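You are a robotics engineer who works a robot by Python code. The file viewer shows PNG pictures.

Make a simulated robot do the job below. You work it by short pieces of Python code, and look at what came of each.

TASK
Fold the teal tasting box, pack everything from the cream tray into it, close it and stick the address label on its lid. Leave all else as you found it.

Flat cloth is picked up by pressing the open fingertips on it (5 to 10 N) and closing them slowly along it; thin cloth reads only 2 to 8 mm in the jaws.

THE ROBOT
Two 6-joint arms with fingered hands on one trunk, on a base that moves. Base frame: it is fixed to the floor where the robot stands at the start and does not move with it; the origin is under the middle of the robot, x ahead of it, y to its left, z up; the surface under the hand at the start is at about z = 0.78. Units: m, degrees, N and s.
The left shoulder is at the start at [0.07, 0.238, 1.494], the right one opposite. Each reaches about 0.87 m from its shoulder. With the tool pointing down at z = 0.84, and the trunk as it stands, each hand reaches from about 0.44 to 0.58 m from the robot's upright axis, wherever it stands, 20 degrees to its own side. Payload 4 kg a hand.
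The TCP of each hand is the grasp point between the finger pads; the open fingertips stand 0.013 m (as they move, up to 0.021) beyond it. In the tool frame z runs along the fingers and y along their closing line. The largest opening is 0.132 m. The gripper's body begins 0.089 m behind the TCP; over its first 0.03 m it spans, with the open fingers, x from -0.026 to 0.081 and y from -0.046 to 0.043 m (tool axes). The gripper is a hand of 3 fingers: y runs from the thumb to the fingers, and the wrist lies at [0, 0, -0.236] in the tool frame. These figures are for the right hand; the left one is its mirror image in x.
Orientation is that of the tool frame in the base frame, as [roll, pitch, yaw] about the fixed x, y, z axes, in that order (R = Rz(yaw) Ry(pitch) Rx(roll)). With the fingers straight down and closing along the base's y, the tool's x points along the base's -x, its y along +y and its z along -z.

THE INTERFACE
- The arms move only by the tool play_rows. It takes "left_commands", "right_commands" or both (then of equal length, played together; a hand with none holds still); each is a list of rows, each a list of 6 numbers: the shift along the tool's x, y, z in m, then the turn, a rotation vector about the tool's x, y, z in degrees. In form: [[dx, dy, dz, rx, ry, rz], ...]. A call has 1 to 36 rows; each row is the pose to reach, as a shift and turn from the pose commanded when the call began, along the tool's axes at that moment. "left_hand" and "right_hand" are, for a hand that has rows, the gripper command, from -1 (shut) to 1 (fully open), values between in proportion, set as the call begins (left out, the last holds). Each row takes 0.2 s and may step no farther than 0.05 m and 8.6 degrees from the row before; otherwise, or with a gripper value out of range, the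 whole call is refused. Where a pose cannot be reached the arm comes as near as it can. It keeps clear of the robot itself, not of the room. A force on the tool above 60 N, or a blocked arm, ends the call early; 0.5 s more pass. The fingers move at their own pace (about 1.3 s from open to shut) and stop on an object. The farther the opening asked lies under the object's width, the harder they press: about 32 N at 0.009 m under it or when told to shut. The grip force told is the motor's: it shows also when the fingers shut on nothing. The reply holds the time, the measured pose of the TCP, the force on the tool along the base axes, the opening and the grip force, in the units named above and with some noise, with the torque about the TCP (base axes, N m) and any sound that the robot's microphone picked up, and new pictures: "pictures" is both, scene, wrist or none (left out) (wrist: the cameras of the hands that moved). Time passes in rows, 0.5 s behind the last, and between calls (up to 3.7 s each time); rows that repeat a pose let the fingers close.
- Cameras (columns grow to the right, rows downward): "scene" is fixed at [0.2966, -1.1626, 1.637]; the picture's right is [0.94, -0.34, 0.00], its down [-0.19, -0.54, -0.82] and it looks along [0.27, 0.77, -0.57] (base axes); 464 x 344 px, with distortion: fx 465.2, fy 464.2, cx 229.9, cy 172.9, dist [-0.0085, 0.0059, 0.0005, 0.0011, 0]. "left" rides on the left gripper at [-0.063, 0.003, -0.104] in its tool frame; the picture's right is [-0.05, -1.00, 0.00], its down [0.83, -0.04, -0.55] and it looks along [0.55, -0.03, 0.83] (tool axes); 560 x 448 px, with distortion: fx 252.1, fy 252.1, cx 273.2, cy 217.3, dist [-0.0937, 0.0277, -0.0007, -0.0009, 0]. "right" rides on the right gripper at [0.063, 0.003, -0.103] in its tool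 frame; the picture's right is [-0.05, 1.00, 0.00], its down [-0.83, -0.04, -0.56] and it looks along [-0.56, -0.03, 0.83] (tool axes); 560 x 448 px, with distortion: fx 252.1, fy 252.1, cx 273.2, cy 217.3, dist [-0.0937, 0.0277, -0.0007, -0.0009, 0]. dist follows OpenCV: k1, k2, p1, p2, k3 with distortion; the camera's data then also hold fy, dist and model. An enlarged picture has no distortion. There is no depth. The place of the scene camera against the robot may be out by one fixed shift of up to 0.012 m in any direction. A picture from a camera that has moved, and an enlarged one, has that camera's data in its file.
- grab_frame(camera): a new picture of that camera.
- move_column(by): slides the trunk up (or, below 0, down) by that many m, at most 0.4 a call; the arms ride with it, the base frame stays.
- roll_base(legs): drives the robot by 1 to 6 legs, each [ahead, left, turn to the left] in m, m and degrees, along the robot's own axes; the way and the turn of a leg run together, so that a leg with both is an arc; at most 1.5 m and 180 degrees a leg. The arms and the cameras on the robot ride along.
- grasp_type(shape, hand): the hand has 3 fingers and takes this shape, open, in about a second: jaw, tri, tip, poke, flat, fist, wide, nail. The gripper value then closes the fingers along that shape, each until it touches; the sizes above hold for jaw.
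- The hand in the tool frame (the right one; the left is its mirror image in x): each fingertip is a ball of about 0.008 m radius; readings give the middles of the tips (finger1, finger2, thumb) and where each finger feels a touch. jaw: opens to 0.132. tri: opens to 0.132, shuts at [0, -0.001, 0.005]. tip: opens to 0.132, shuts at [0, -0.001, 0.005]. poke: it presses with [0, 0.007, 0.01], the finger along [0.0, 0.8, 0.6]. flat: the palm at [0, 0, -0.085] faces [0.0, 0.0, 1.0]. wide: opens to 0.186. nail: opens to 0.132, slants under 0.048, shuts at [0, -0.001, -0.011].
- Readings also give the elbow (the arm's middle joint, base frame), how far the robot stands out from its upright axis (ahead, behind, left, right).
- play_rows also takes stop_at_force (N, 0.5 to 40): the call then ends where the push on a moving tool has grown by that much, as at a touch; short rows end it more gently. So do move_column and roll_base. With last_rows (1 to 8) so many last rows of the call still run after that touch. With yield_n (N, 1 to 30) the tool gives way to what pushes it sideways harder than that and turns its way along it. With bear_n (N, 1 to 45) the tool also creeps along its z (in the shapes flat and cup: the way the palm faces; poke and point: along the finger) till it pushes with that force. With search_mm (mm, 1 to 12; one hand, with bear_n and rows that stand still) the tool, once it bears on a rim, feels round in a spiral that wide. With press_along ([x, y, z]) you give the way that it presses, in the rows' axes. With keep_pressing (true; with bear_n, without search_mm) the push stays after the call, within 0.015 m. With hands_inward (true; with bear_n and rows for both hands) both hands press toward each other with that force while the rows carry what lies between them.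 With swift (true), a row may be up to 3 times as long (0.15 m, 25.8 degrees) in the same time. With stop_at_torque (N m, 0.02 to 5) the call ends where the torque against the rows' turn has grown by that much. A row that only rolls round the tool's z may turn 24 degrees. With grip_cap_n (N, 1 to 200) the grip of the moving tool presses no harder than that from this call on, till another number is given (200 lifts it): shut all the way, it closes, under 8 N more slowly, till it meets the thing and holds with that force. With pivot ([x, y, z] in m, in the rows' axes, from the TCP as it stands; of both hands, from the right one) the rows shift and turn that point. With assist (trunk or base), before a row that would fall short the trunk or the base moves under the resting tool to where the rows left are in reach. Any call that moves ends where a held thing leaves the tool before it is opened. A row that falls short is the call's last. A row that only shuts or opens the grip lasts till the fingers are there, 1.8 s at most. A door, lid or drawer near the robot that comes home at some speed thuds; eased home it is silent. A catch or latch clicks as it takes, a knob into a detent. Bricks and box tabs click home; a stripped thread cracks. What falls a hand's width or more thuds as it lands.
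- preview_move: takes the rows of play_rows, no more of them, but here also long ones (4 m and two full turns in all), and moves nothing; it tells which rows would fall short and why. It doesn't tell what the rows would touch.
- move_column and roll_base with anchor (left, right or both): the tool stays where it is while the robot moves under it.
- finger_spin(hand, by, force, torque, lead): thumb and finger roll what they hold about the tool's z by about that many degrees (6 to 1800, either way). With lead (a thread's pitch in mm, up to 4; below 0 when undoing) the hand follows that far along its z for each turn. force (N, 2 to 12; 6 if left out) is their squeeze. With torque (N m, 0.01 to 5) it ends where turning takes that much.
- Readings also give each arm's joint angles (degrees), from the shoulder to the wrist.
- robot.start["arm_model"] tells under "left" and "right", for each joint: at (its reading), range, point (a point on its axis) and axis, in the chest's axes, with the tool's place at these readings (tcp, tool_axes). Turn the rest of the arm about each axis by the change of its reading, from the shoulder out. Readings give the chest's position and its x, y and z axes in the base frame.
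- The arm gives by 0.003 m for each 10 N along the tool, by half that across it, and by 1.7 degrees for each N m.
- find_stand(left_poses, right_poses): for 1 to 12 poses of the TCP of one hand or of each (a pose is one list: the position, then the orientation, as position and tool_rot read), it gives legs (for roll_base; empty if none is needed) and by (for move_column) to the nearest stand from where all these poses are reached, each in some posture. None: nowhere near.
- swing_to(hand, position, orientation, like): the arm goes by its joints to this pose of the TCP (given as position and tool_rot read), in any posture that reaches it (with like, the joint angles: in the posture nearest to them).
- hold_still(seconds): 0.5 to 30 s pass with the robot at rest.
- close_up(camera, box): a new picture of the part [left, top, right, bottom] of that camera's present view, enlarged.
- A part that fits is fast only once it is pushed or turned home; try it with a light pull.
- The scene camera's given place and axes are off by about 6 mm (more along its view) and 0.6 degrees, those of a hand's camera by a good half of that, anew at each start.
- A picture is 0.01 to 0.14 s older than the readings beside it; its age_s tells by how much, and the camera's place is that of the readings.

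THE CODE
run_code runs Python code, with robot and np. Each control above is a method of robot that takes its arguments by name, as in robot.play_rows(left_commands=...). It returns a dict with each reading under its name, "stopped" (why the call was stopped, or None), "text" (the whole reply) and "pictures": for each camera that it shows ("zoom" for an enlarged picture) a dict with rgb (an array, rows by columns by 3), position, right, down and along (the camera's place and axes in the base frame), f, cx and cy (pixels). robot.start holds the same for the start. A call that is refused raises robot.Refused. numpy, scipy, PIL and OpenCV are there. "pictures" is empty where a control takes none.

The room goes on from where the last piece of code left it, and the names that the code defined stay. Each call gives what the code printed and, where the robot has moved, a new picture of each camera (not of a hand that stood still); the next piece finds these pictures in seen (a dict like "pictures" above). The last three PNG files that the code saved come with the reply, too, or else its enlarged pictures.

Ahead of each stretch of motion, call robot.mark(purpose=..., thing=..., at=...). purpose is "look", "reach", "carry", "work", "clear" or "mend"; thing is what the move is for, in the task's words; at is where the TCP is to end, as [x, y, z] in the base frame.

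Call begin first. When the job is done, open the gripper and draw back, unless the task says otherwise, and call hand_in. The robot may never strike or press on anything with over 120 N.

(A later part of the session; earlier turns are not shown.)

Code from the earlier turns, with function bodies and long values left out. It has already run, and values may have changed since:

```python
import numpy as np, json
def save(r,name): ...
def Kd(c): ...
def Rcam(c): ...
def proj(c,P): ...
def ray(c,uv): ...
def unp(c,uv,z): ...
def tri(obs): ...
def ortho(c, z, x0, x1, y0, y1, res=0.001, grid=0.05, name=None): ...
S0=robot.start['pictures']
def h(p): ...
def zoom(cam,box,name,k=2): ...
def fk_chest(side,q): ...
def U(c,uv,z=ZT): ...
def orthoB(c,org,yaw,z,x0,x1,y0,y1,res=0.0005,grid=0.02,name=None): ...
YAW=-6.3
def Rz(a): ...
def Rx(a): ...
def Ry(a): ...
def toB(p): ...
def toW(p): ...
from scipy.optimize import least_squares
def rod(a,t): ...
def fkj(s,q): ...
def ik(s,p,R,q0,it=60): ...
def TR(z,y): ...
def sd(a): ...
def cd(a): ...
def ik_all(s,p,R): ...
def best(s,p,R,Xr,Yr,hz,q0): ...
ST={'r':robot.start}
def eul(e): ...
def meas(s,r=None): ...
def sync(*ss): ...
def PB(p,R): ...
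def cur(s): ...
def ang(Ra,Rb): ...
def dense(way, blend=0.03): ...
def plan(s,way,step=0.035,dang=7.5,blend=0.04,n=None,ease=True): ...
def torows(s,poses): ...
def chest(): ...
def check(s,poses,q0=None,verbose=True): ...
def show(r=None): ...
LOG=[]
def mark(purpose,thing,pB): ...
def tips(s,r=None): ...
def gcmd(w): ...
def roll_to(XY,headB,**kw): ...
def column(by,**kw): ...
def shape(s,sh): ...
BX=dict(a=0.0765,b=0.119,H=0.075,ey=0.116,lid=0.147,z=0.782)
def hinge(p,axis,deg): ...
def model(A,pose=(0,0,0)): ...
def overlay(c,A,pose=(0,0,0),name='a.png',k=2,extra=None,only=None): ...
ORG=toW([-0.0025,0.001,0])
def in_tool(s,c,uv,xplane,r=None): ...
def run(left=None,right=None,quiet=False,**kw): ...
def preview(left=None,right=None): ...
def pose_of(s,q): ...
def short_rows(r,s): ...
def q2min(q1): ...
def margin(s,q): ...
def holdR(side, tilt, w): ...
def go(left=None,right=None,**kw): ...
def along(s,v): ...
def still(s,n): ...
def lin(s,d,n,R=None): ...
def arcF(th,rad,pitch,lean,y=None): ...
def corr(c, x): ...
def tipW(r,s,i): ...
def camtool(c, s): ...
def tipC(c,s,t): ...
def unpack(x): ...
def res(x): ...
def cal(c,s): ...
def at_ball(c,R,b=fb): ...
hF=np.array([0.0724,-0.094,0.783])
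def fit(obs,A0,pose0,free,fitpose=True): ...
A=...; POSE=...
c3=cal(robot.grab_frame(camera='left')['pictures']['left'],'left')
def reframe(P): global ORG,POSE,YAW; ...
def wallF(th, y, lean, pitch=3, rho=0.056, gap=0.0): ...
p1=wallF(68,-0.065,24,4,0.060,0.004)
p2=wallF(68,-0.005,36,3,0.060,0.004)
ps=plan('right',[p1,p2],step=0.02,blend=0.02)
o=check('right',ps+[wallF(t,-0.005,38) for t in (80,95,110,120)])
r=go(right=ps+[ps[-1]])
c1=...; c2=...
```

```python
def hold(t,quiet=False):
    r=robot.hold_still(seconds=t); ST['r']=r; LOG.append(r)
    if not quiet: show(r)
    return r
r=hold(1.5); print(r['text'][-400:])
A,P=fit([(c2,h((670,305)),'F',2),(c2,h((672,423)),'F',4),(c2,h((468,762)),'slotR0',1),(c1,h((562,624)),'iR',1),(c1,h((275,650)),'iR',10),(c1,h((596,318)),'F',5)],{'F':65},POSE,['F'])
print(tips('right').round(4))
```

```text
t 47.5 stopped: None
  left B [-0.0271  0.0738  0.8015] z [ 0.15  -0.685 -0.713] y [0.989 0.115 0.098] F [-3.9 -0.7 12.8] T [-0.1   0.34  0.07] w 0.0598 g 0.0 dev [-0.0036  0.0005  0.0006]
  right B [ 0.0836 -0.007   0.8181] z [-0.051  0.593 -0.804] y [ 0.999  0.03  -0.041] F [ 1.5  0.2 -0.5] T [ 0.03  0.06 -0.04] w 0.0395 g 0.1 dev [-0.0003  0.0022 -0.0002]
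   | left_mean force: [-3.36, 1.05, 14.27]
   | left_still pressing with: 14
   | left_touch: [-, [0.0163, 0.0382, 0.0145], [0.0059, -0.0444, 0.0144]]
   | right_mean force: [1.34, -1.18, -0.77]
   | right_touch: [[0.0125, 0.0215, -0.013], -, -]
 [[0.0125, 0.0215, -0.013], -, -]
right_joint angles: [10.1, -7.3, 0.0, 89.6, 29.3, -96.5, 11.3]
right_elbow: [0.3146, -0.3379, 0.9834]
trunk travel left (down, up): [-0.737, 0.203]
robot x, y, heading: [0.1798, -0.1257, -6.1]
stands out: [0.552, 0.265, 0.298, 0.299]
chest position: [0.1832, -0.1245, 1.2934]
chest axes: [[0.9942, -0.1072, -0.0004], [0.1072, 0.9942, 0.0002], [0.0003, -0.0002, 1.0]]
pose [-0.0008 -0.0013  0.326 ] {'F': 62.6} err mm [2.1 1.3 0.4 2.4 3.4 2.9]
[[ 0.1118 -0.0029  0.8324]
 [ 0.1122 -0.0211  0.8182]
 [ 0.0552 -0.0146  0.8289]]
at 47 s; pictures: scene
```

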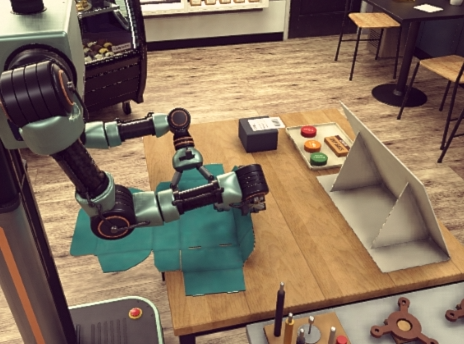

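```python
ps=[wallF(t,-0.005,36,p,0.064,0.004) for t,p in [(60,4),(52,6),(44,8),(38,9)]]
print(ps[-1][0]+ps[-1][1]@np.array([-0.012,0.028,-0.011]),ps[-1][0]+ps[-1][1]@np.array([0,-0.029,-0.0118]))
mark('mend','front wall of the teal tasting box',ps[-1][0])
r=go(right=ps+[ps[-1]]*2)
if r:
    print(tips('right').round(4))
    c1=cal(zoom('scene',[150,160,300,305],'a.png'),'scene'); overlay(c1,{'F':40},POSE,name='a.png')
    c2=cal(robot.grab_frame(camera='right')['pictures']['right'],'right'); overlay(c2,{'F':40},POSE,name='b.png')
```

```text
[ 0.13566761 -0.02441641  0.79647533] [ 0.07949452 -0.02041379  0.81138181]
t 48.9 stopped: None
  left B [-0.0273  0.0737  0.8014] z [ 0.147 -0.684 -0.714] y [0.989 0.112 0.097] F [-4.5  0.2 13.5] T [-0.12  0.43 -0.02] w 0.0594 g 0.1 dev [-0.0038  0.0005  0.0005]
  right B [ 0.1074 -0.0085  0.7979] z [-0.154  0.582 -0.798] y [ 0.988  0.092 -0.124] F [-0.2 -0.  -0.8] T [-0.   -0.04  0.01] w 0.0393 g 0.1 dev [ 0.0011  0.0023 -0.0004]
   | left_mean force: [-3.78, 1.06, 13.06]
   | left_still pressing with: 14
   | left_touch: [-, [0.0161, 0.0384, 0.0143], [0.0055, -0.0429, 0.0135]]
   | right_mean force: [-0.01, -0.34, -0.06]
   | right joints allow a turn about the tool's z of: [160.0, -180.0]
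[[ 0.1362 -0.0027  0.811 ]
 [ 0.1367 -0.0209  0.7957]
 [ 0.0805 -0.0178  0.8111]]
at 49 s; pictures: scene, right, a.png, b.png
```

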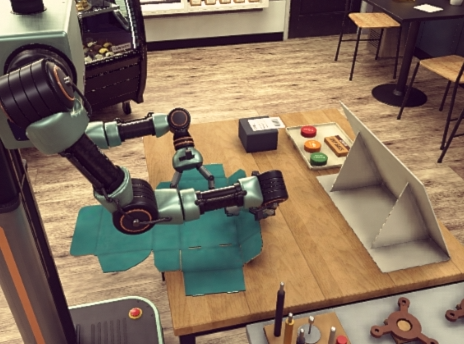

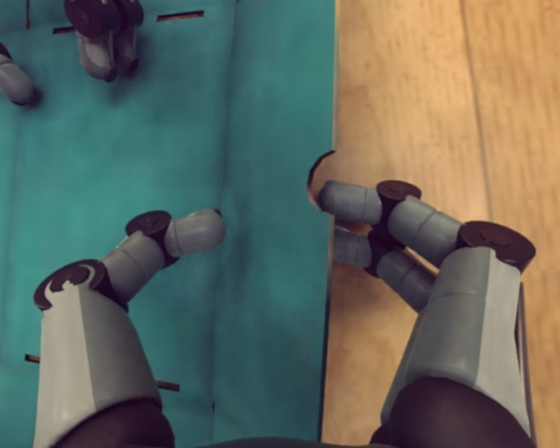

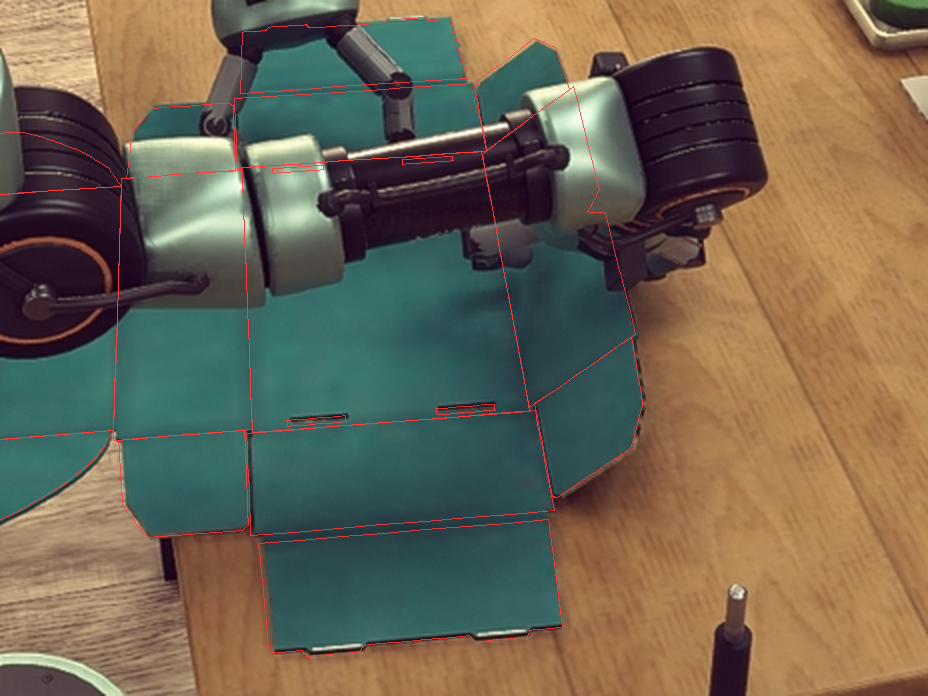

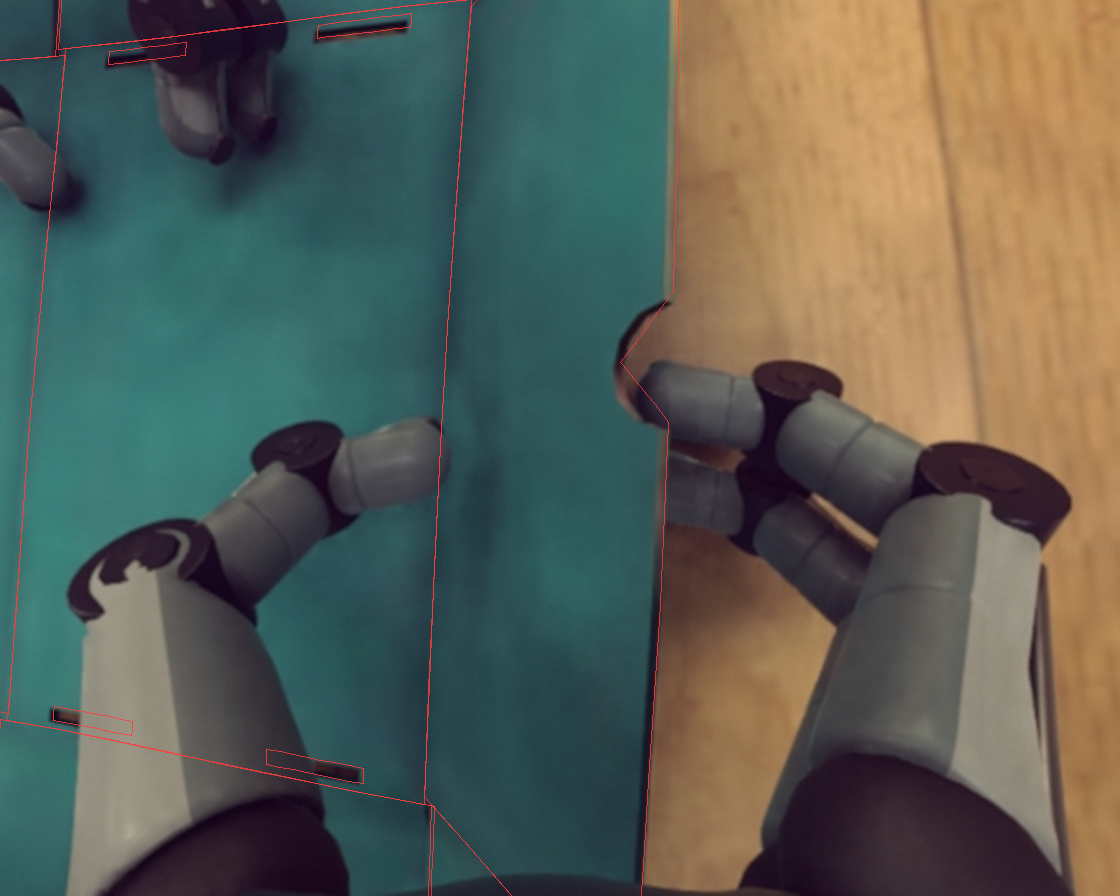

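```python
sync()
RH2=holdR('left',48,0.035); pL,RL=cur('left')
pl=plan('left',[(pL+[-0.006,0,0.018],RL),([-0.053,0.062,0.816],RH2)],step=0.02,blend=0.015)
check('left',pl)
mark('mend','hold the teal tasting box down',[-0.053,0.062,0.80])
r=go(left=pl,left_hand=gcmd(0.035))
if r:
    sync('left'); print(tips('left').round(4))
    ps=lin('left',[0,0,-0.004],2); ps+=[ps[-1]]*4
    r=run(left=ps,bear_n=22,press_along=along('left',[0,0,-1]),keep_pressing=True)
    print(tips('left').round(4))
sync('right')
def wF(t):
    return wallF(t,np.interp(t,[40,70],[-0.004,-0.016]),np.interp(t,[40,140],[36,37]),np.interp(t,[40,80,140],[9,3,0]),np.interp(t,[40,140],[0.064,0.056]))
psF=[wF(t) for t in [44,52,62,73,84,95,106,117,127,135,140,140,140,140]]
o=check('right',psF); print([round(margin('right',q),1) for q,_ in o]); print(preview(right=psF)['text'])
```

```text
left rows 4 min margin 2.1 err 0.0000 jump 5 end q [-13.  -6. 108.  43. -93. -10.]
t 50.3 stopped: None
  left B [-0.0512  0.062   0.81  ] z [ 0.124 -0.742 -0.659] y [0.983 0.    0.184] F [ 0.1  0.1 -0.2] T [-0.02 -0.01  0.02] w 0.0331 g 0.0 dev [ 0.0018 -0.     -0.006 ]
  right B [ 0.1072 -0.0079  0.798 ] z [-0.154  0.582 -0.798] y [ 0.988  0.092 -0.124] F [ 0.5 -0.3  0.2] T [-0.01 -0.04 -0.03] w 0.0393 g 0.1 dev [-0.0002  0.0007  0.0001]
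   | left joints allow a turn about the tool's z of: [160.0, -180.0]
[[-0.0279  0.0497  0.8203]
 [-0.0252  0.0662  0.8023]
 [-0.0763  0.059   0.8021]]
t 51.7 stopped: None
  left B [-0.052   0.0602  0.8003] z [ 0.113 -0.751 -0.65 ] y [0.986 0.002 0.169] F [-5.5 -0.6 21.8] T [-0.16  0.66 -0.01] w 0.0356 g 0.0 dev [0. 0. 0.]
  right B [ 0.1069 -0.0083  0.8002] z [-0.153  0.582 -0.799] y [ 0.988  0.093 -0.122] F [ 0.5  0.3 -1. ] T [-0.    0.01  0.01] w 0.0393 g 0.1 dev [-0.0005  0.0002  0.0023]
   | left_mean force: [-5.24, -0.4, 21.84]
   | left_still pressing with: 22
   | left_touch: [-, -, [0.0054, -0.0288, 0.0142]]
   | right_mean force: [0.17, 0.26, 0.02]
   | left joints allow a turn about the tool's z of: [160.0, -180.0]
[[-0.0286  0.0481  0.8105]
 [-0.0262  0.0644  0.7922]
 [-0.0775  0.0582  0.7938]]
right rows 14 min margin 0.6 err 0.0000 jump 5 end q [ -5.  -9. 105.  28. -95.  10.]
[4.8, 4.3, 4.1, 4.0, 3.3, 2.8, 2.2, 1.7, 1.1, 0.8, 0.6, 0.6, 0.6, 0.6]
every row is in reach
right fingertips at the last pose, as now bent (base frame): [[0.604, -0.226, 0.826], [0.6, -0.244, 0.81], [0.547, -0.223, 0.819]]
at 52 s; pictures: scene, left
```

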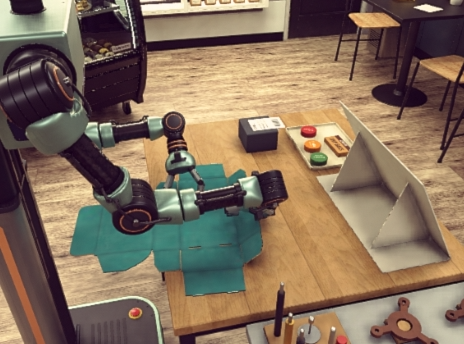

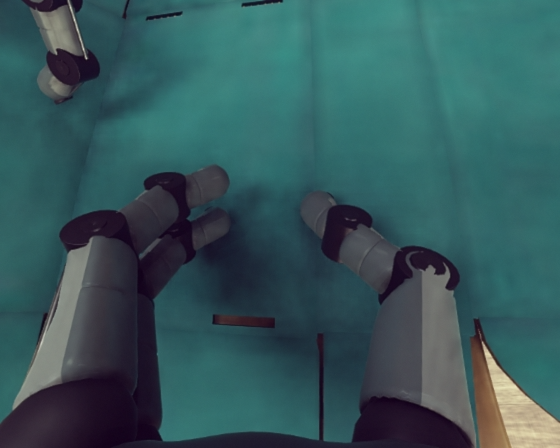

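```python
mark('work','fold the front wall of the teal tasting box',psF[-1][0])
r=go(right=psF)
print(tips('right').round(4))
c1=cal(zoom('scene',[150,160,300,305],'a.png'),'scene'); overlay(c1,{'F':140},POSE,name='a.png')
c2=cal(robot.grab_frame(camera='right')['pictures']['right'],'right'); overlay(c2,{'F':140},POSE,name='b.png')
```

```text
t 54.8 stopped: None
  left B [-0.0519  0.0626  0.7995] z [ 0.112 -0.748 -0.654] y [ 0.985 -0.002  0.17 ] F [-4.2  1.  22.7] T [-0.09  0.65 -0.08] w 0.0351 g 0.0 dev [ 0.0002  0.0024 -0.0008]
  right B [ 0.019  -0.0193  0.8147] z [ 0.016  0.6   -0.8  ] y [ 1.    -0.004  0.017] F [11.5 -2.8  6.6] T [-0.11 -0.23  0.07] w 0.0411 g 0.0 dev [ 0.0068 -0.0004  0.0033]
   | left_mean force: [-3.67, 1.4, 22.52]
   | left_still pressing with: 22
   | left_touch: [-, [0.0159, 0.0252, 0.0141], [0.0048, -0.0309, 0.0129]]
   | right_mean force: [9.96, -3.65, 6.42]
   | right_touch: [-, [-0.0166, 0.0251, -0.003], -]
   | right joints allow a turn about the tool's z of: [160.0, -180.0]
[[ 0.0469 -0.0161  0.8307]
 [ 0.0476 -0.0355  0.8178]
 [-0.0102 -0.0261  0.8238]]
at 55 s; pictures: scene, right, a.png, b.png
```

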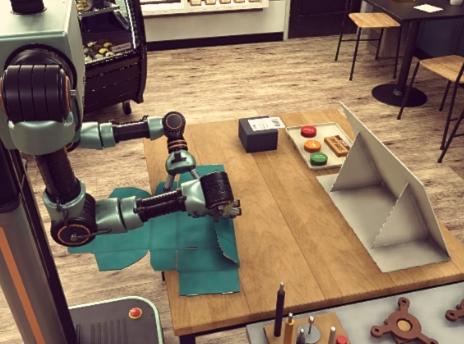

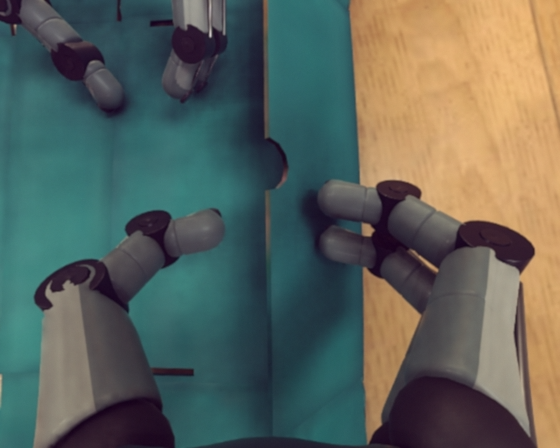

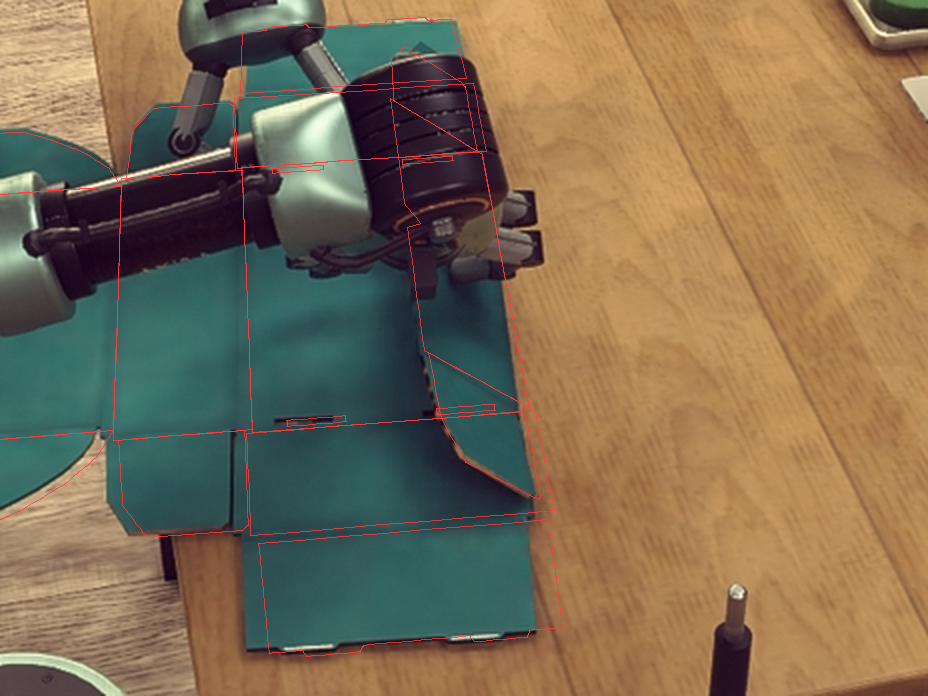

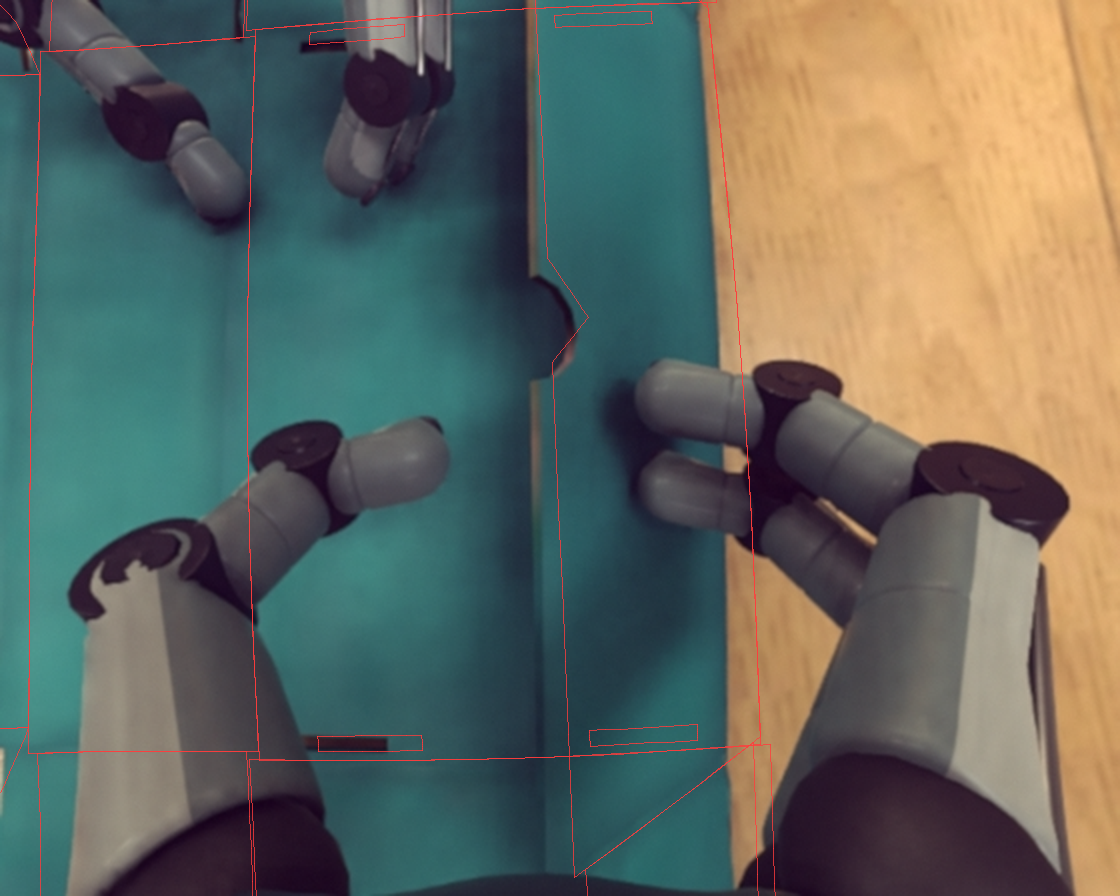

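```python
A,P=fit([(c2,h((535,275)),'F',2),(c2,h((537,381)),'F',4),(c2,h((387,738)),'slotR1',0),(c2,h((303,52)),'slotL1',1),(c1,h((536,631)),'iR',1),(c1,h((246,649)),'iR',10),(c1,h((99,428)),'lid',3),(c1,h((461,459)),'eFR',3)],{'F':135},POSE,['F'])
reframe(P)
def wF2(t,gap): return wallF(t,-0.014,37,3,0.06,gap)
ps=plan('right',[wF2(125,0.003),wF2(105,0.004),wF2(85,0.006),wF2(75,0.008)],step=0.014,blend=0.01)
mark('clear','front wall of the teal tasting box',ps[-1][0])
r=go(right=ps+[ps[-1]]*2)
c1=cal(zoom('scene',[150,160,300,305],'a.png'),'scene'); overlay(c1,{'F':90},POSE,name='a.png')
c2=cal(robot.grab_frame(camera='right')['pictures']['right'],'right'); overlay(c2,{'F':90},POSE,name='b.png')
```

```text
pose [-0.0061 -0.0018 -1.2016] {'F': 135.0} err mm [3.2 2.5 2.3 1.6 2.4 3.2 1.  4.2]
frame [ 0.5629 -0.2013  0.    ] -14.22 robot at [-0.388 -0.018  1.293]
t 56.8 stopped: None
  left B [-0.0483  0.0634  0.8007] z [ 0.127 -0.746 -0.654] y [0.985 0.019 0.169] F [-4.8  2.4 22.3] T [-0.12  0.68 -0.1 ] w 0.0343 g 0.0 dev [-0.001   0.0024  0.0004]
  right B [ 0.0809 -0.0185  0.8202] z [-0.049  0.605 -0.794] y [ 0.999  0.027 -0.042] F [-0.7  0.1  0.2] T [ 0.   -0.01  0.01] w 0.039 g 0.1 dev [-0.0004 -0.0006 -0.001 ]
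   | left_mean force: [-3.95, 2.61, 21.3]
   | left_still pressing with: 22
   | left_touch: [-, [0.0163, 0.0248, 0.0147], [0.0047, -0.0318, 0.014]]
   | right_mean force: [0.02, 0.24, 0.07]
   | right joints allow a turn about the tool's z of: [160.0, -180.0]
at 57 s; pictures: scene, right, a.png, b.png
```

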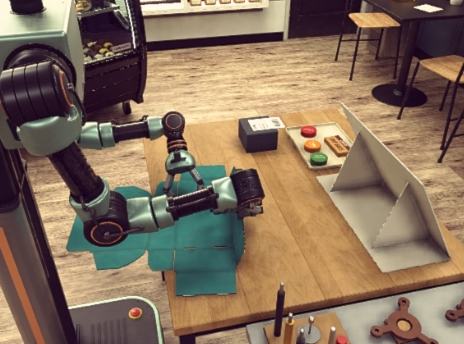

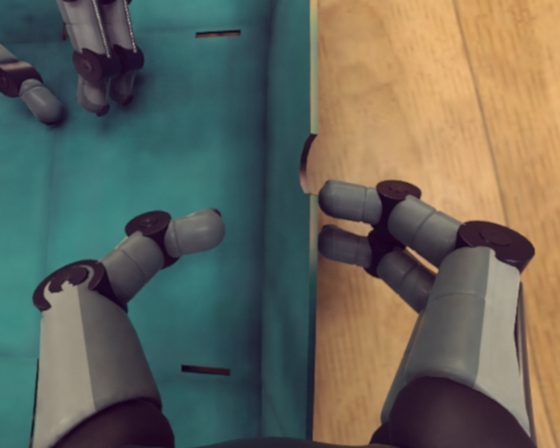

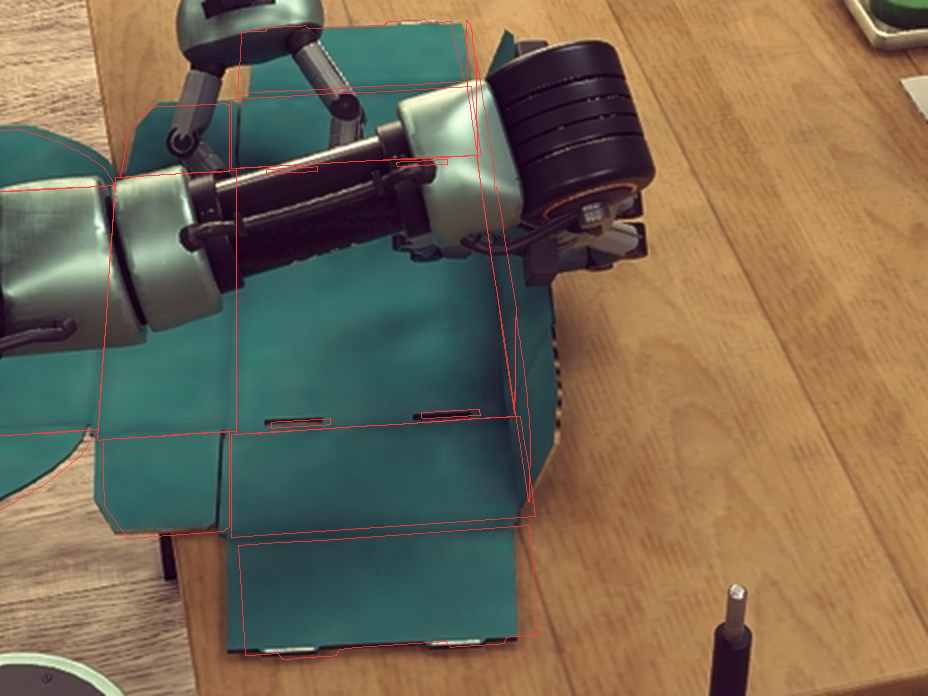

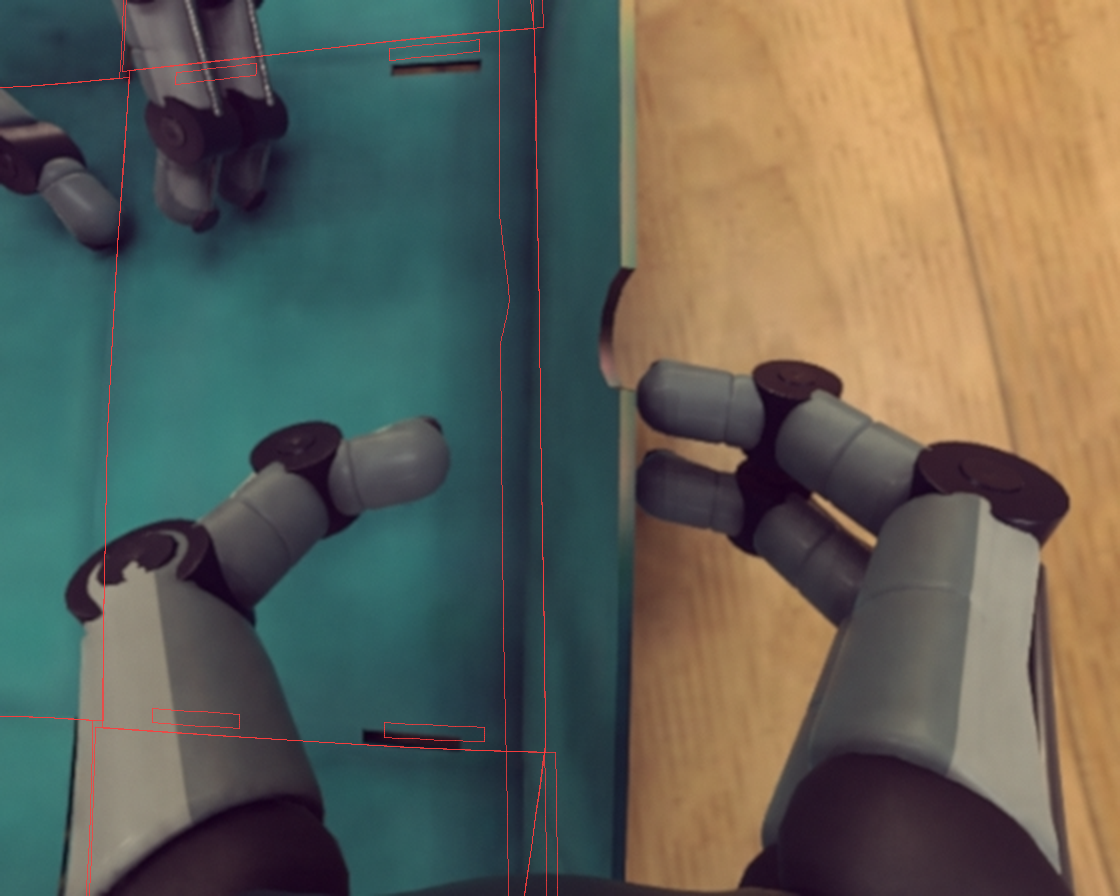

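```python
A,P=fit([(c2,h((621,268)),'F',2),(c2,h((617,387)),'F',4),(c2,h((364,731)),'slotR0',0),(c2,h((461,737)),'slotR0',1),(c2,h((391,75)),'slotL0',0),(c2,h((481,70)),'slotL0',1),(c1,h((517,636)),'iR',1),(c1,h((227,650)),'iR',10),(c1,h((91,427)),'lid',3)],{'F':75},POSE,['F'])
reframe(P)
overlay(c2,A,POSE,name='b.png')
print(tips('left').round(4),tips('right').round(4))
for uv in [(143,127),(175,332),(345,108)]: print('table',toB(unp(cal(S0['scene'],'scene'),uv,0.779)[0]).round(3))
```

```text
pose [-0.0026 -0.0026 -1.7511] {'F': 72.7} err mm [2.9 1.4 0.9 1.6 1.9 2.1 3.6 4.1 1.9]
frame [ 0.5598 -0.2032  0.    ] -15.97 robot at [-0.386 -0.028  1.293]
[[-0.0237  0.0535  0.8108]
 [-0.0205  0.0702  0.7931]
 [-0.0735  0.0605  0.7933]] [[ 0.1124 -0.0085  0.8346]
 [ 0.1125 -0.0285  0.8209]
 [ 0.0558 -0.0219  0.831 ]]
table [-0.219  0.554  0.779]
table [-0.068 -0.365  0.779]
table [0.584 0.664 0.779]
at 57 s; pictures: b.png
```

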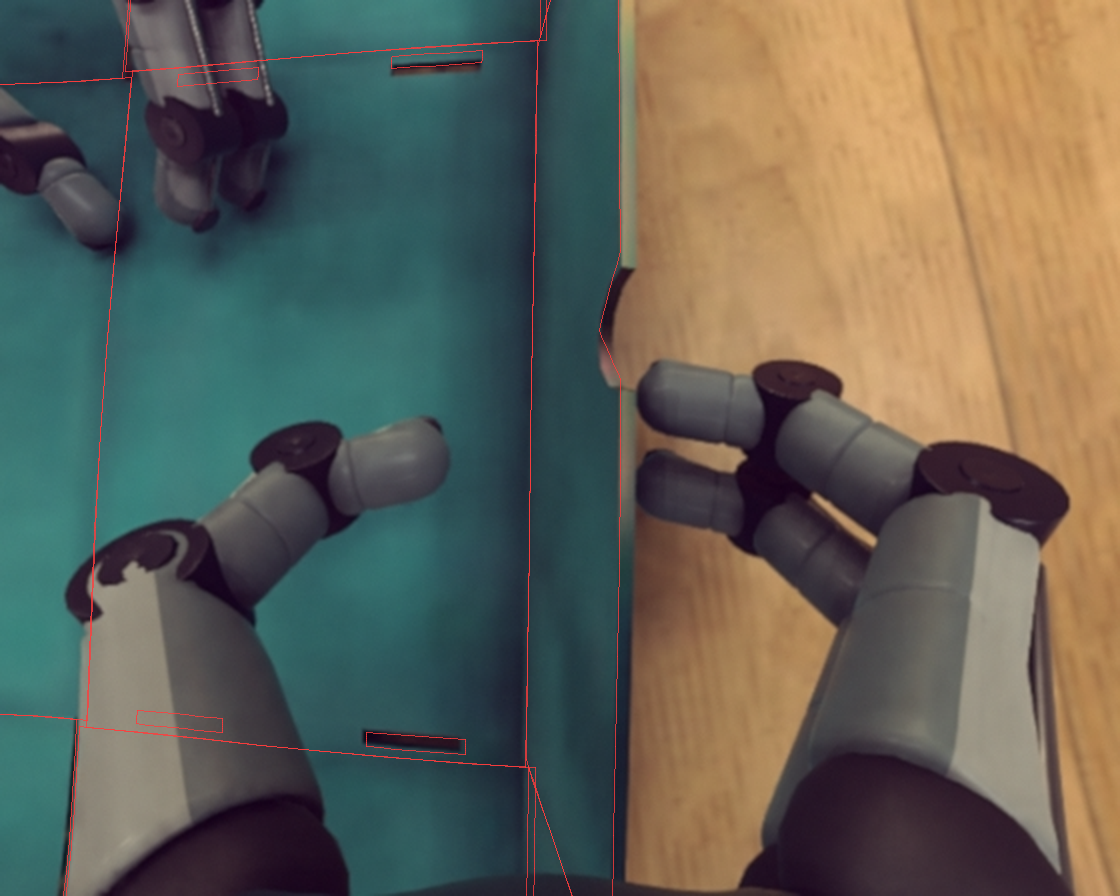

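```python
from matplotlib.path import Path as MPath
```

```text
Traceback (most recent call last):
  File "code47", line 2, in <module>
    from matplotlib.path import Path as MPath
ModuleNotFoundError: No module named 'matplotlib'
at 57 s; pictures: none, as the robot has not moved
```

```python
def hand_spheres(s,w,shp='jaw'):
    W=[0,0.033,0.06,0.132]; I=lambda v:np.interp(w,W,v); S=[]
    if shp=='nail':
        d=(w-0.039)/2
        fch=[(0.028+d,-0.011),(0.047+d,-0.0234),(0.059+d*.6,-0.056),(0.026,-0.092)]; tch=[(-0.029-d,-0.0118),(-0.0494-d,-0.0227),(-0.059-d*.6,-0.057),(-0.028,-0.095)]
    else:
        fch=[(w/2+0.008,0.005),(I([.02,.038,.049,.068]),-0.015),(I([.039,.047,.054,.058]),-0.048),(0.026,-0.092)]
        tch=[(-w/2-0.009,0.004),(-I([.017,.031,.044,.069]),-0.019),(-I([.036,.044,.051,.057]),-0.052),(-0.028,-0.095)]
    rad=[0.0085,0.010,0.012,0.013]
    for nm,x,ch in (('fc',0.012,fch),('fa',-0.012,fch),('th',0.0,tch)):
        for i in range(3):
            for t in (np.arange(0,1,1/(2 if i==0 else 4))):
                p=np.array(ch[i])*(1-t)+np.array(ch[i+1])*t
                S.append((nm+('tip' if i==0 and t==0 else str(i)),x,p[0],p[1],rad[i]*(1-t)+rad[i+1]*t-(0.001 if t>0 else 0)+(0.0005 if nm=='th' else 0)))
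    for y in (-0.02,0,0.02): S.append(('palm',0,y,-0.113,0.028))
    S+=[('body',0,0,-0.13,0.036),('body',0,0,-0.152,0.034),('ft',0,0,-0.178,0.039),('ft',0,0,-0.2,0.036),('cam',0.067,0.003,-0.108,0.018),('cam',0.043,0.003,-0.115,0.011),('abox',-0.038,0,-0.125,0.014),('abox',-0.038,0,-0.14,0.014)]
    names=[a[0] for a in S]; P=np.array([a[1:4] for a in S]); 
    if s=='left': P[:,0]*=-1
    return names,P,np.array([a[4] for a in S])
def arm_spheres(s,pose,w,shp='jaw',pts=None):
    n,P,r=hand_spheres(s,w,shp); p,R=pose; P=p+P@R.T; n=list(n); r=list(r); P=list(P)
    wr=p+R@[0,0,-0.236]
    if pts is not None:
        el=pts[2]; fa=wr-pts[3]; fa/=np.linalg.norm(fa); ax=np.cross(fa,R[:,2]); ax/=np.linalg.norm(ax)+1e-9
        for k in (-0.018,0.018): n.append('wrist'); P.append(wr+k*ax); r.append(0.047)
        for t in np.linspace(0.15,0.9,12): n.append('forearm'); P.append(wr+(el-wr)*t); r.append(0.041 if t<0.6 else 0.05)
        n.append('elbow'); P.append(el); r.append(0.068)
    else: n.append('wrist'); P.append(wr); r.append(0.055)
    return n,np.array(P),np.array(r)
def pdist(P,poly):
    o=poly[0]; u=poly[1]-o; u=u/np.linalg.norm(u); nn=np.zeros(3)
    for i in range(len(poly)): nn+=np.cross(poly[i]-o,poly[(i+1)%len(poly)]-o)
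    nn/=np.linalg.norm(nn); v=np.cross(nn,u); q=np.c_[(poly-o)@u,(poly-o)@v]; x=np.c_[(P-o)@u,(P-o)@v]; hh=(P-o)@nn
    d=np.full(len(P),9.); ins=np.zeros(len(P),bool)
    for i in range(len(q)):
        a,b=q[i],q[(i+1)%len(q)]; t=np.clip((x-a)@(b-a)/((b-a)@(b-a)+1e-12),0,1); d=np.minimum(d,np.linalg.norm(x-a-np.outer(t,b-a),axis=1))
        ins^=((a[1]>x[:,1])!=(b[1]>x[:,1]))&(x[:,0]<(b[0]-a[0])*(x[:,1]-a[1])/(b[1]-a[1]+1e-12)+a[0])
    return np.hypot(np.where(ins,0,d),hh)
ORG0=np.array([0.587,-0.195,0]); 
def toT(P): return (toW(P)-ORG0)@Rz(-6.3)   # table frame
def boxd(P,lo,hi): return np.linalg.norm(np.maximum(0,np.maximum(np.array(lo)-P,P-np.array(hi))),axis=1)
FIX={'table':([-0.157,-0.36,0.74],[0.62,0.56,0.78]),'tools':([0.04,-0.55,0.7],[0.16,-0.395,0.93]),'table2':([-0.01,-0.9,0.7],[0.8,-0.375,0.775]),'disp':([0.18,0.295,0.78],[0.292,0.412,0.856])}
def clear(s,pose,w,A,shp='jaw',pts=None,P_=None,thr=0.006,skip=()):
    n,P,r=arm_spheres(s,pose,w,shp,pts); out={}
    def add(k,d):
        for i in np.where(d<thr)[0]:
            key=n[i]+'-'+k
            if not any(x in key for x in skip): out[key]=min(out.get(key,9),round(float(d[i])*1000,1))
    if A is not None:
        for k,poly in model(A,P_ or POSE).items():
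            if not k.startswith('slot'): add(k,pdist(P,poly)-r)
    T=toT(P)
    for k,(lo,hi) in FIX.items(): add(k,boxd(T,lo,hi)-r)
    return out
def hh(pl,wl,pr,wr,sl='jaw',sr='jaw',ptl=None,ptr=None):
    a,P,r=arm_spheres('left',pl,wl,sl,ptl); b,Q,q=arm_spheres('right',pr,wr,sr,ptr)
    D=np.linalg.norm(P[:,None]-Q[None],axis=2)-r[:,None]-q[None]; i,j=np.unravel_index(D.argmin(),D.shape); return a[i],b[j],round(D.min()*1000,1)
def audit(s,poses,w,As,shp='jaw',q0=None,thr=0.006,skip=(),P_=None):
    o=check(s,poses,q0)
    for i,(ps_,(q,pts)) in enumerate(zip(poses,o)):
        A=As[i] if isinstance(As,list) else As; ww=w[i] if isinstance(w,(list,np.ndarray)) else w
        c=clear(s,ps_,ww,A,shp,pts,P_,thr,skip); m=margin(s,q)
        if c or m<1.5: print('  ',i,'m%.1f'%m,c)
    return o
AB={'F':73}
for ln,xc,yc in [(50,0.045,0.095),(55,0.048,0.095),(58,0.05,0.09)]:
    R=TR([0,-sd(ln),-cd(ln)],[0,1,0]); p=np.array([xc,yc,0.7925])-R@[0,0.008,0.005]
    print(ln); audit('left',[(p,R)]*3,0.0,[dict(AB,B=b) for b in (120,128,135)],q0=[0,0,0,100,40,-90,80])
for ln,xc,yc in [(55,0.04,0.105),(65,0.04,0.105)]:
    R=holdR('left',ln,0.0)@np.eye(3); R=TR([0,-sd(ln),-cd(ln)],[1,0,0]); p=np.array([xc,yc,0.7925])-R@[0.012,0.008,0.005]
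    print('X',ln); audit('left',[(p,R)]*3,0.0,[dict(AB,B=b) for b in (120,128,135)])
```

```text
50
left rows 3 min margin 7.6 err 0.0000 jump 22 end q [ 12.  -2.  78.  48. -97.  84.]
   0 m7.6 {'fctip-base': 1.2, 'fc0-base': 3.3, 'fc1-base': 3.4, 'fatip-base': 1.2, 'fa0-base': 3.3, 'fa1-base': 3.4, 'fc1-oL': 3.4, 'fa1-oL': 3.4, 'fctip-table': 4.0, 'fatip-table': 4.0}
   1 m7.6 {'fctip-base': 1.2, 'fc0-base': 3.3, 'fc1-base': 3.4, 'fatip-base': 1.2, 'fa0-base': 3.3, 'fa1-base': 3.4, 'fc1-oL': 3.4, 'fa1-oL': 3.4, 'palm-dL': 1.5, 'body-dL': 2.6, 'fctip-table': 4.0, 'fatip-table': 4.0}
   2 m7.6 {'fctip-base': 1.2, 'fc0-base': 3.3, 'fc1-base': 3.4, 'fatip-base': 1.2, 'fa0-base': 3.3, 'fa1-base': 3.4, 'fc1-oL': 3.4, 'fa1-oL': 3.4, 'th2-dL': 5.3, 'palm-dL': -18.1, 'body-dL': -11.1, 'fctip-table': 4.0, 'fatip-table': 4.0}
55
left rows 3 min margin 9.3 err 0.0000 jump 27 end q [ 13.  -0.  73.  54. -96.  81.]
   0 m9.3 {'fctip-base': 1.2, 'fc0-base': 2.3, 'fc1-base': 1.3, 'fatip-base': 1.2, 'fa0-base': 2.3, 'fa1-base': 1.3, 'fc1-oL': 1.3, 'fc2-oL': 2.7, 'fa1-oL': 1.3, 'fa2-oL': 2.7, 'fctip-table': 4.0, 'fc0-table': 5.1, 'fc1-table': 4.1, 'fc2-table': 5.5, 'fatip-table': 4.0, 'fa0-table': 5.1, 'fa1-table': 4.1, 'fa2-table': 5.5}
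   1 m9.3 {'fctip-base': 1.2, 'fc0-base': 2.3, 'fc1-base': 1.3, 'fatip-base': 1.2, 'fa0-base': 2.3, 'fa1-base': 1.3, 'fc1-oL': 1.3, 'fc2-oL': 2.7, 'fa1-oL': 1.3, 'fa2-oL': 2.7, 'fctip-table': 4.0, 'fc0-table': 5.1, 'fc1-table': 4.1, 'fc2-table': 5.5, 'fatip-table': 4.0, 'fa0-table': 5.1, 'fa1-table': 4.1, 'fa2-table': 5.5}
   2 m9.3 {'fctip-base': 1.2, 'fc0-base': 2.3, 'fc1-base': 1.3, 'fatip-base': 1.2, 'fa0-base': 2.3, 'fa1-base': 1.3, 'fc1-oL': 1.3, 'fc2-oL': 2.7, 'fa1-oL': 1.3, 'fa2-oL': 2.7, 'palm-dL': -10.9, 'body-dL': 0.1, 'fctip-table': 4.0, 'fc0-table': 5.1, 'fc1-table': 4.1, 'fc2-table': 5.5, 'fatip-table': 4.0, 'fa0-table': 5.1, 'fa1-table': 4.1, 'fa2-table': 5.5}
58
left rows 3 min margin 9.5 err 0.0000 jump 30 end q [ 14.   0.  70.  57. -95.  80.]
   0 m9.5 {'fctip-base': 1.2, 'fc0-base': 1.7, 'fc1-base': 0.1, 'fatip-base': 1.2, 'fa0-base': 1.7, 'fa1-base': 0.1, 'fc2-eFL': 4.7, 'fc1-oL': 0.7, 'fc2-oL': -0.5, 'fa1-oL': 0.7, 'fa2-oL': -0.5, 'fctip-table': 4.0, 'fc0-table': 4.5, 'fc1-table': 2.9, 'fc2-table': 2.3, 'fatip-table': 4.0, 'fa0-table': 4.5, 'fa1-table': 2.9, 'fa2-table': 2.3}
   1 m9.5 {'fctip-base': 1.2, 'fc0-base': 1.7, 'fc1-base': 0.1, 'fatip-base': 1.2, 'fa0-base': 1.7, 'fa1-base': 0.1, 'fc2-eFL': 4.7, 'fc1-oL': 0.7, 'fc2-oL': -0.5, 'fa1-oL': 0.7, 'fa2-oL': -0.5, 'fctip-table': 4.0, 'fc0-table': 4.5, 'fc1-table': 2.9, 'fc2-table': 2.3, 'fatip-table': 4.0, 'fa0-table': 4.5, 'fa1-table': 2.9, 'fa2-table': 2.3}
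   2 m9.5 {'fctip-base': 1.2, 'fc0-base': 1.7, 'fc1-base': 0.1, 'fatip-base': 1.2, 'fa0-base': 1.7, 'fa1-base': 0.1, 'fc2-eFL': 4.7, 'fc1-oL': 0.7, 'fc2-oL': -0.5, 'fa1-oL': 0.7, 'fa2-oL': -0.5, 'palm-dL': -6.5, 'body-dL': 3.0, 'fctip-table': 4.0, 'fc0-table': 4.5, 'fc1-table': 2.9, 'fc2-table': 2.3, 'fatip-table': 4.0, 'fa0-table': 4.5, 'fa1-table': 2.9, 'fa2-table': 2.3}
X 55
left rows 3 min margin 10.7 err 0.0000 jump 27 end q [ 10.   1.  77.  56. -97.  -8.]
   0 m10.7 {'fatip-base': 1.2, 'fa2-eFL': 4.5, 'fatip-table': 4.0}
   1 m10.7 {'fatip-base': 1.2, 'fa2-eFL': 4.5, 'palm-dL': 3.9, 'cam-dL': -16.2, 'fatip-table': 4.0}
   2 m10.7 {'fatip-base': 1.2, 'fa2-eFL': 4.5, 'th2-dL': 3.1, 'palm-dL': -0.9, 'body-dL': 1.5, 'cam-dL': -2.1, 'fatip-table': 4.0}
X 65
left rows 3 min margin 13.3 err 0.0000 jump 37 end q [ 12.   4.  68.  67. -96. -14.]
   0 m13.3 {'fatip-base': 1.2, 'fa0-base': 5.7, 'fa2-eFL': 2.2, 'fatip-table': 4.0}
   1 m13.3 {'fatip-base': 1.2, 'fa0-base': 5.7, 'fa2-eFL': 2.2, 'cam-dL': -9.7, 'fatip-table': 4.0}
   2 m13.3 {'fatip-base': 1.2, 'fa0-base': 5.7, 'fa2-eFL': 2.2, 'cam-dL': -5.1, 'fatip-table': 4.0}
at 57 s; pictures: none, as the robot has not moved
```

```python
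sync()
def RB(psi,lean,yaw):
    # right hand from the side; psi rolls the closing line from +Z to +X
    z=np.array([sd(yaw),cd(yaw)*sd(lean),-cd(lean)]); return TR(z,[sd(psi),0,cd(psi)])
WB=0.03
def backB(th,w=WB,ytip=-0.100,gap=0.0,rho=0.081):
    u=np.array([-cd(th),0,sd(th)]); n=np.array([sd(th),0,cd(th)])
    c=np.array([-0.076,ytip,0.783])+rho*u-(0.012+gap)*n
    psi=np.interp(th,[0,60,90,130],[0,58,84,104]); lean=np.interp(th,[0,45,130],[90,84,80]); yaw=np.interp(th,[0,90,130],[10,4,0])
    R=RB(psi,lean,yaw); return c-R@[0,-w/2-0.009,0.004],R
ths=[0,4,10,17,25,33,41,49,57,65,73,81,89,97,105,113,120,125,128]
psB=[backB(t) for t in ths]
audit('right',psB,WB,[dict(AB,B=t) for t in ths],q0=[-30,10,0,80,100,-95,-110],skip=('thtip-lid','thtip-B','thtip-dR'));
pB0,RB0=backB(0,gap=0.012)
way=[(np.array([0.075,-0.06,0.89]),Rx(45)@TR([0,0,-1],[1,0,0])),(np.array([-0.06,-0.15,0.90]),RB(55,62,3)),(np.array([-0.165,-0.185,0.845]),RB(10,84,9)),(pB0+[-0.012,-0.078,0.004],RB0),(pB0,RB0)]
prA=plan('right',way,step=0.04,dang=8.2,blend=0.03)
audit('right',prA,0.05,AB);
RH3=TR([0,-sd(50),-cd(50)],[0,1,0]); pH3=np.array([0.046,0.095,0.7925])-RH3@[0,0.008,0.005]
pL,RL=cur('left')
plA=plan('left',[(pL+[0.005,0.003,0.025],RL),([0.025,0.085,0.83],TR([0,-sd(49),-cd(49)],[0.6,1,0])),(pH3+[0,0,0.018],RH3)],n=len(prA),blend=0.02)
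audit('left',plA,0.02,AB);
print(min([hh(a,0.02,b,0.05) for a,b in zip(plA,prA)],key=lambda x:x[2]))
print(preview(plA,prA)['text'])
```

```text
right rows 19 min margin 23.9 err 0.0000 jump 22 end q [-15.  22.  90. 105. -78.  -1.]
   0 m23.9 {'th0-dR': 5.9}
   1 m24.5 {'th0-dR': 5.9}
   2 m25.4 {'th0-dR': 6.0}
right rows 17 min margin 7.1 err 0.0000 jump 19 end q [ -34.   14.   80.  118.  -78. -134.]
   1 m13.2 {'fatip-F': 4.5}
left rows 17 min margin 3.7 err 0.0000 jump 7 end q [ 12.  -2.  81.  48. -99.  86.]
('fctip', 'thtip', np.float64(91.9))
every row is in reach
left fingertips at the last pose, as now bent (base frame): [[0.646, -0.118, 0.791], [0.623, -0.111, 0.79], [0.625, -0.146, 0.831]]
right fingertips at the last pose, as now bent (base frame): [[0.364, -0.265, 0.811], [0.386, -0.276, 0.811], [0.375, -0.272, 0.754]]
at 57 s; pictures: scene
```

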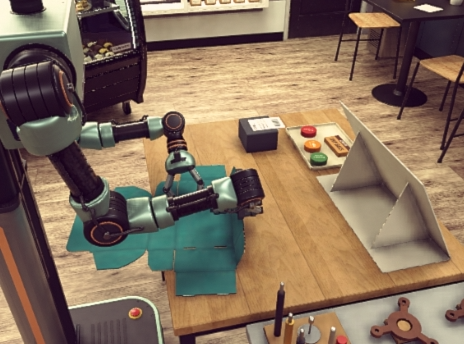

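```python
ws=list(np.clip(0.132-0.02*np.arange(len(prA)),0.03,1))
audit('right',prA,ws,AB);
print(min([hh(a,0.02,b,w) for a,b,w in zip(plA,prA,ws)],key=lambda x:x[2]))
mark('reach','back wall of the teal tasting box',pB0)
shape('right','jaw')
r=go(plA,prA,left_hand=-1,right_hand=gcmd(0.03))
if r:
    sync(); print(tips('left').round(4),tips('right').round(4))
    c1=cal(zoom('scene',[60,140,300,320],'a.png'),'scene'); overlay(c1,AB,POSE,name='a.png')
```

```text
right rows 17 min margin 7.1 err 0.0000 jump 19 end q [ -34.   14.   80.  118.  -78. -134.]
('fctip', 'thtip', np.float64(70.8))
t 61.8 stopped: None
  left B [0.0468 0.0917 0.8123] z [ 0.014 -0.758 -0.652] y [ 0.009  0.652 -0.758] F [-0.5  0.5  0. ] T [ 0.01  0.   -0.02] w 0.0 g 32.2 dev [ 0.0008 -0.002  -0.0075]
  right B [-0.1585 -0.1069  0.7833] z [ 0.171  0.985 -0.002] y [0.007 0.001 1.   ] F [ 0.  -0.5 -0.8] T [-0.   -0.03 -0.01] w 0.0302 g 0.1 dev [-0.0008 -0.003   0.0003]
   | left joints allow a turn about the tool's z of: [250.0, -80.0]
   | right joints allow a turn about the tool's z of: [300.0, -30.0]
[[0.0586 0.0883 0.8119]
 [0.0346 0.0884 0.8125]
 [0.0478 0.0918 0.8131]] [[-0.1689 -0.0998  0.806 ]
 [-0.1465 -0.1034  0.806 ]
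 [-0.1576 -0.1032  0.76  ]]
at 62 s; pictures: scene, right, left, a.png
```

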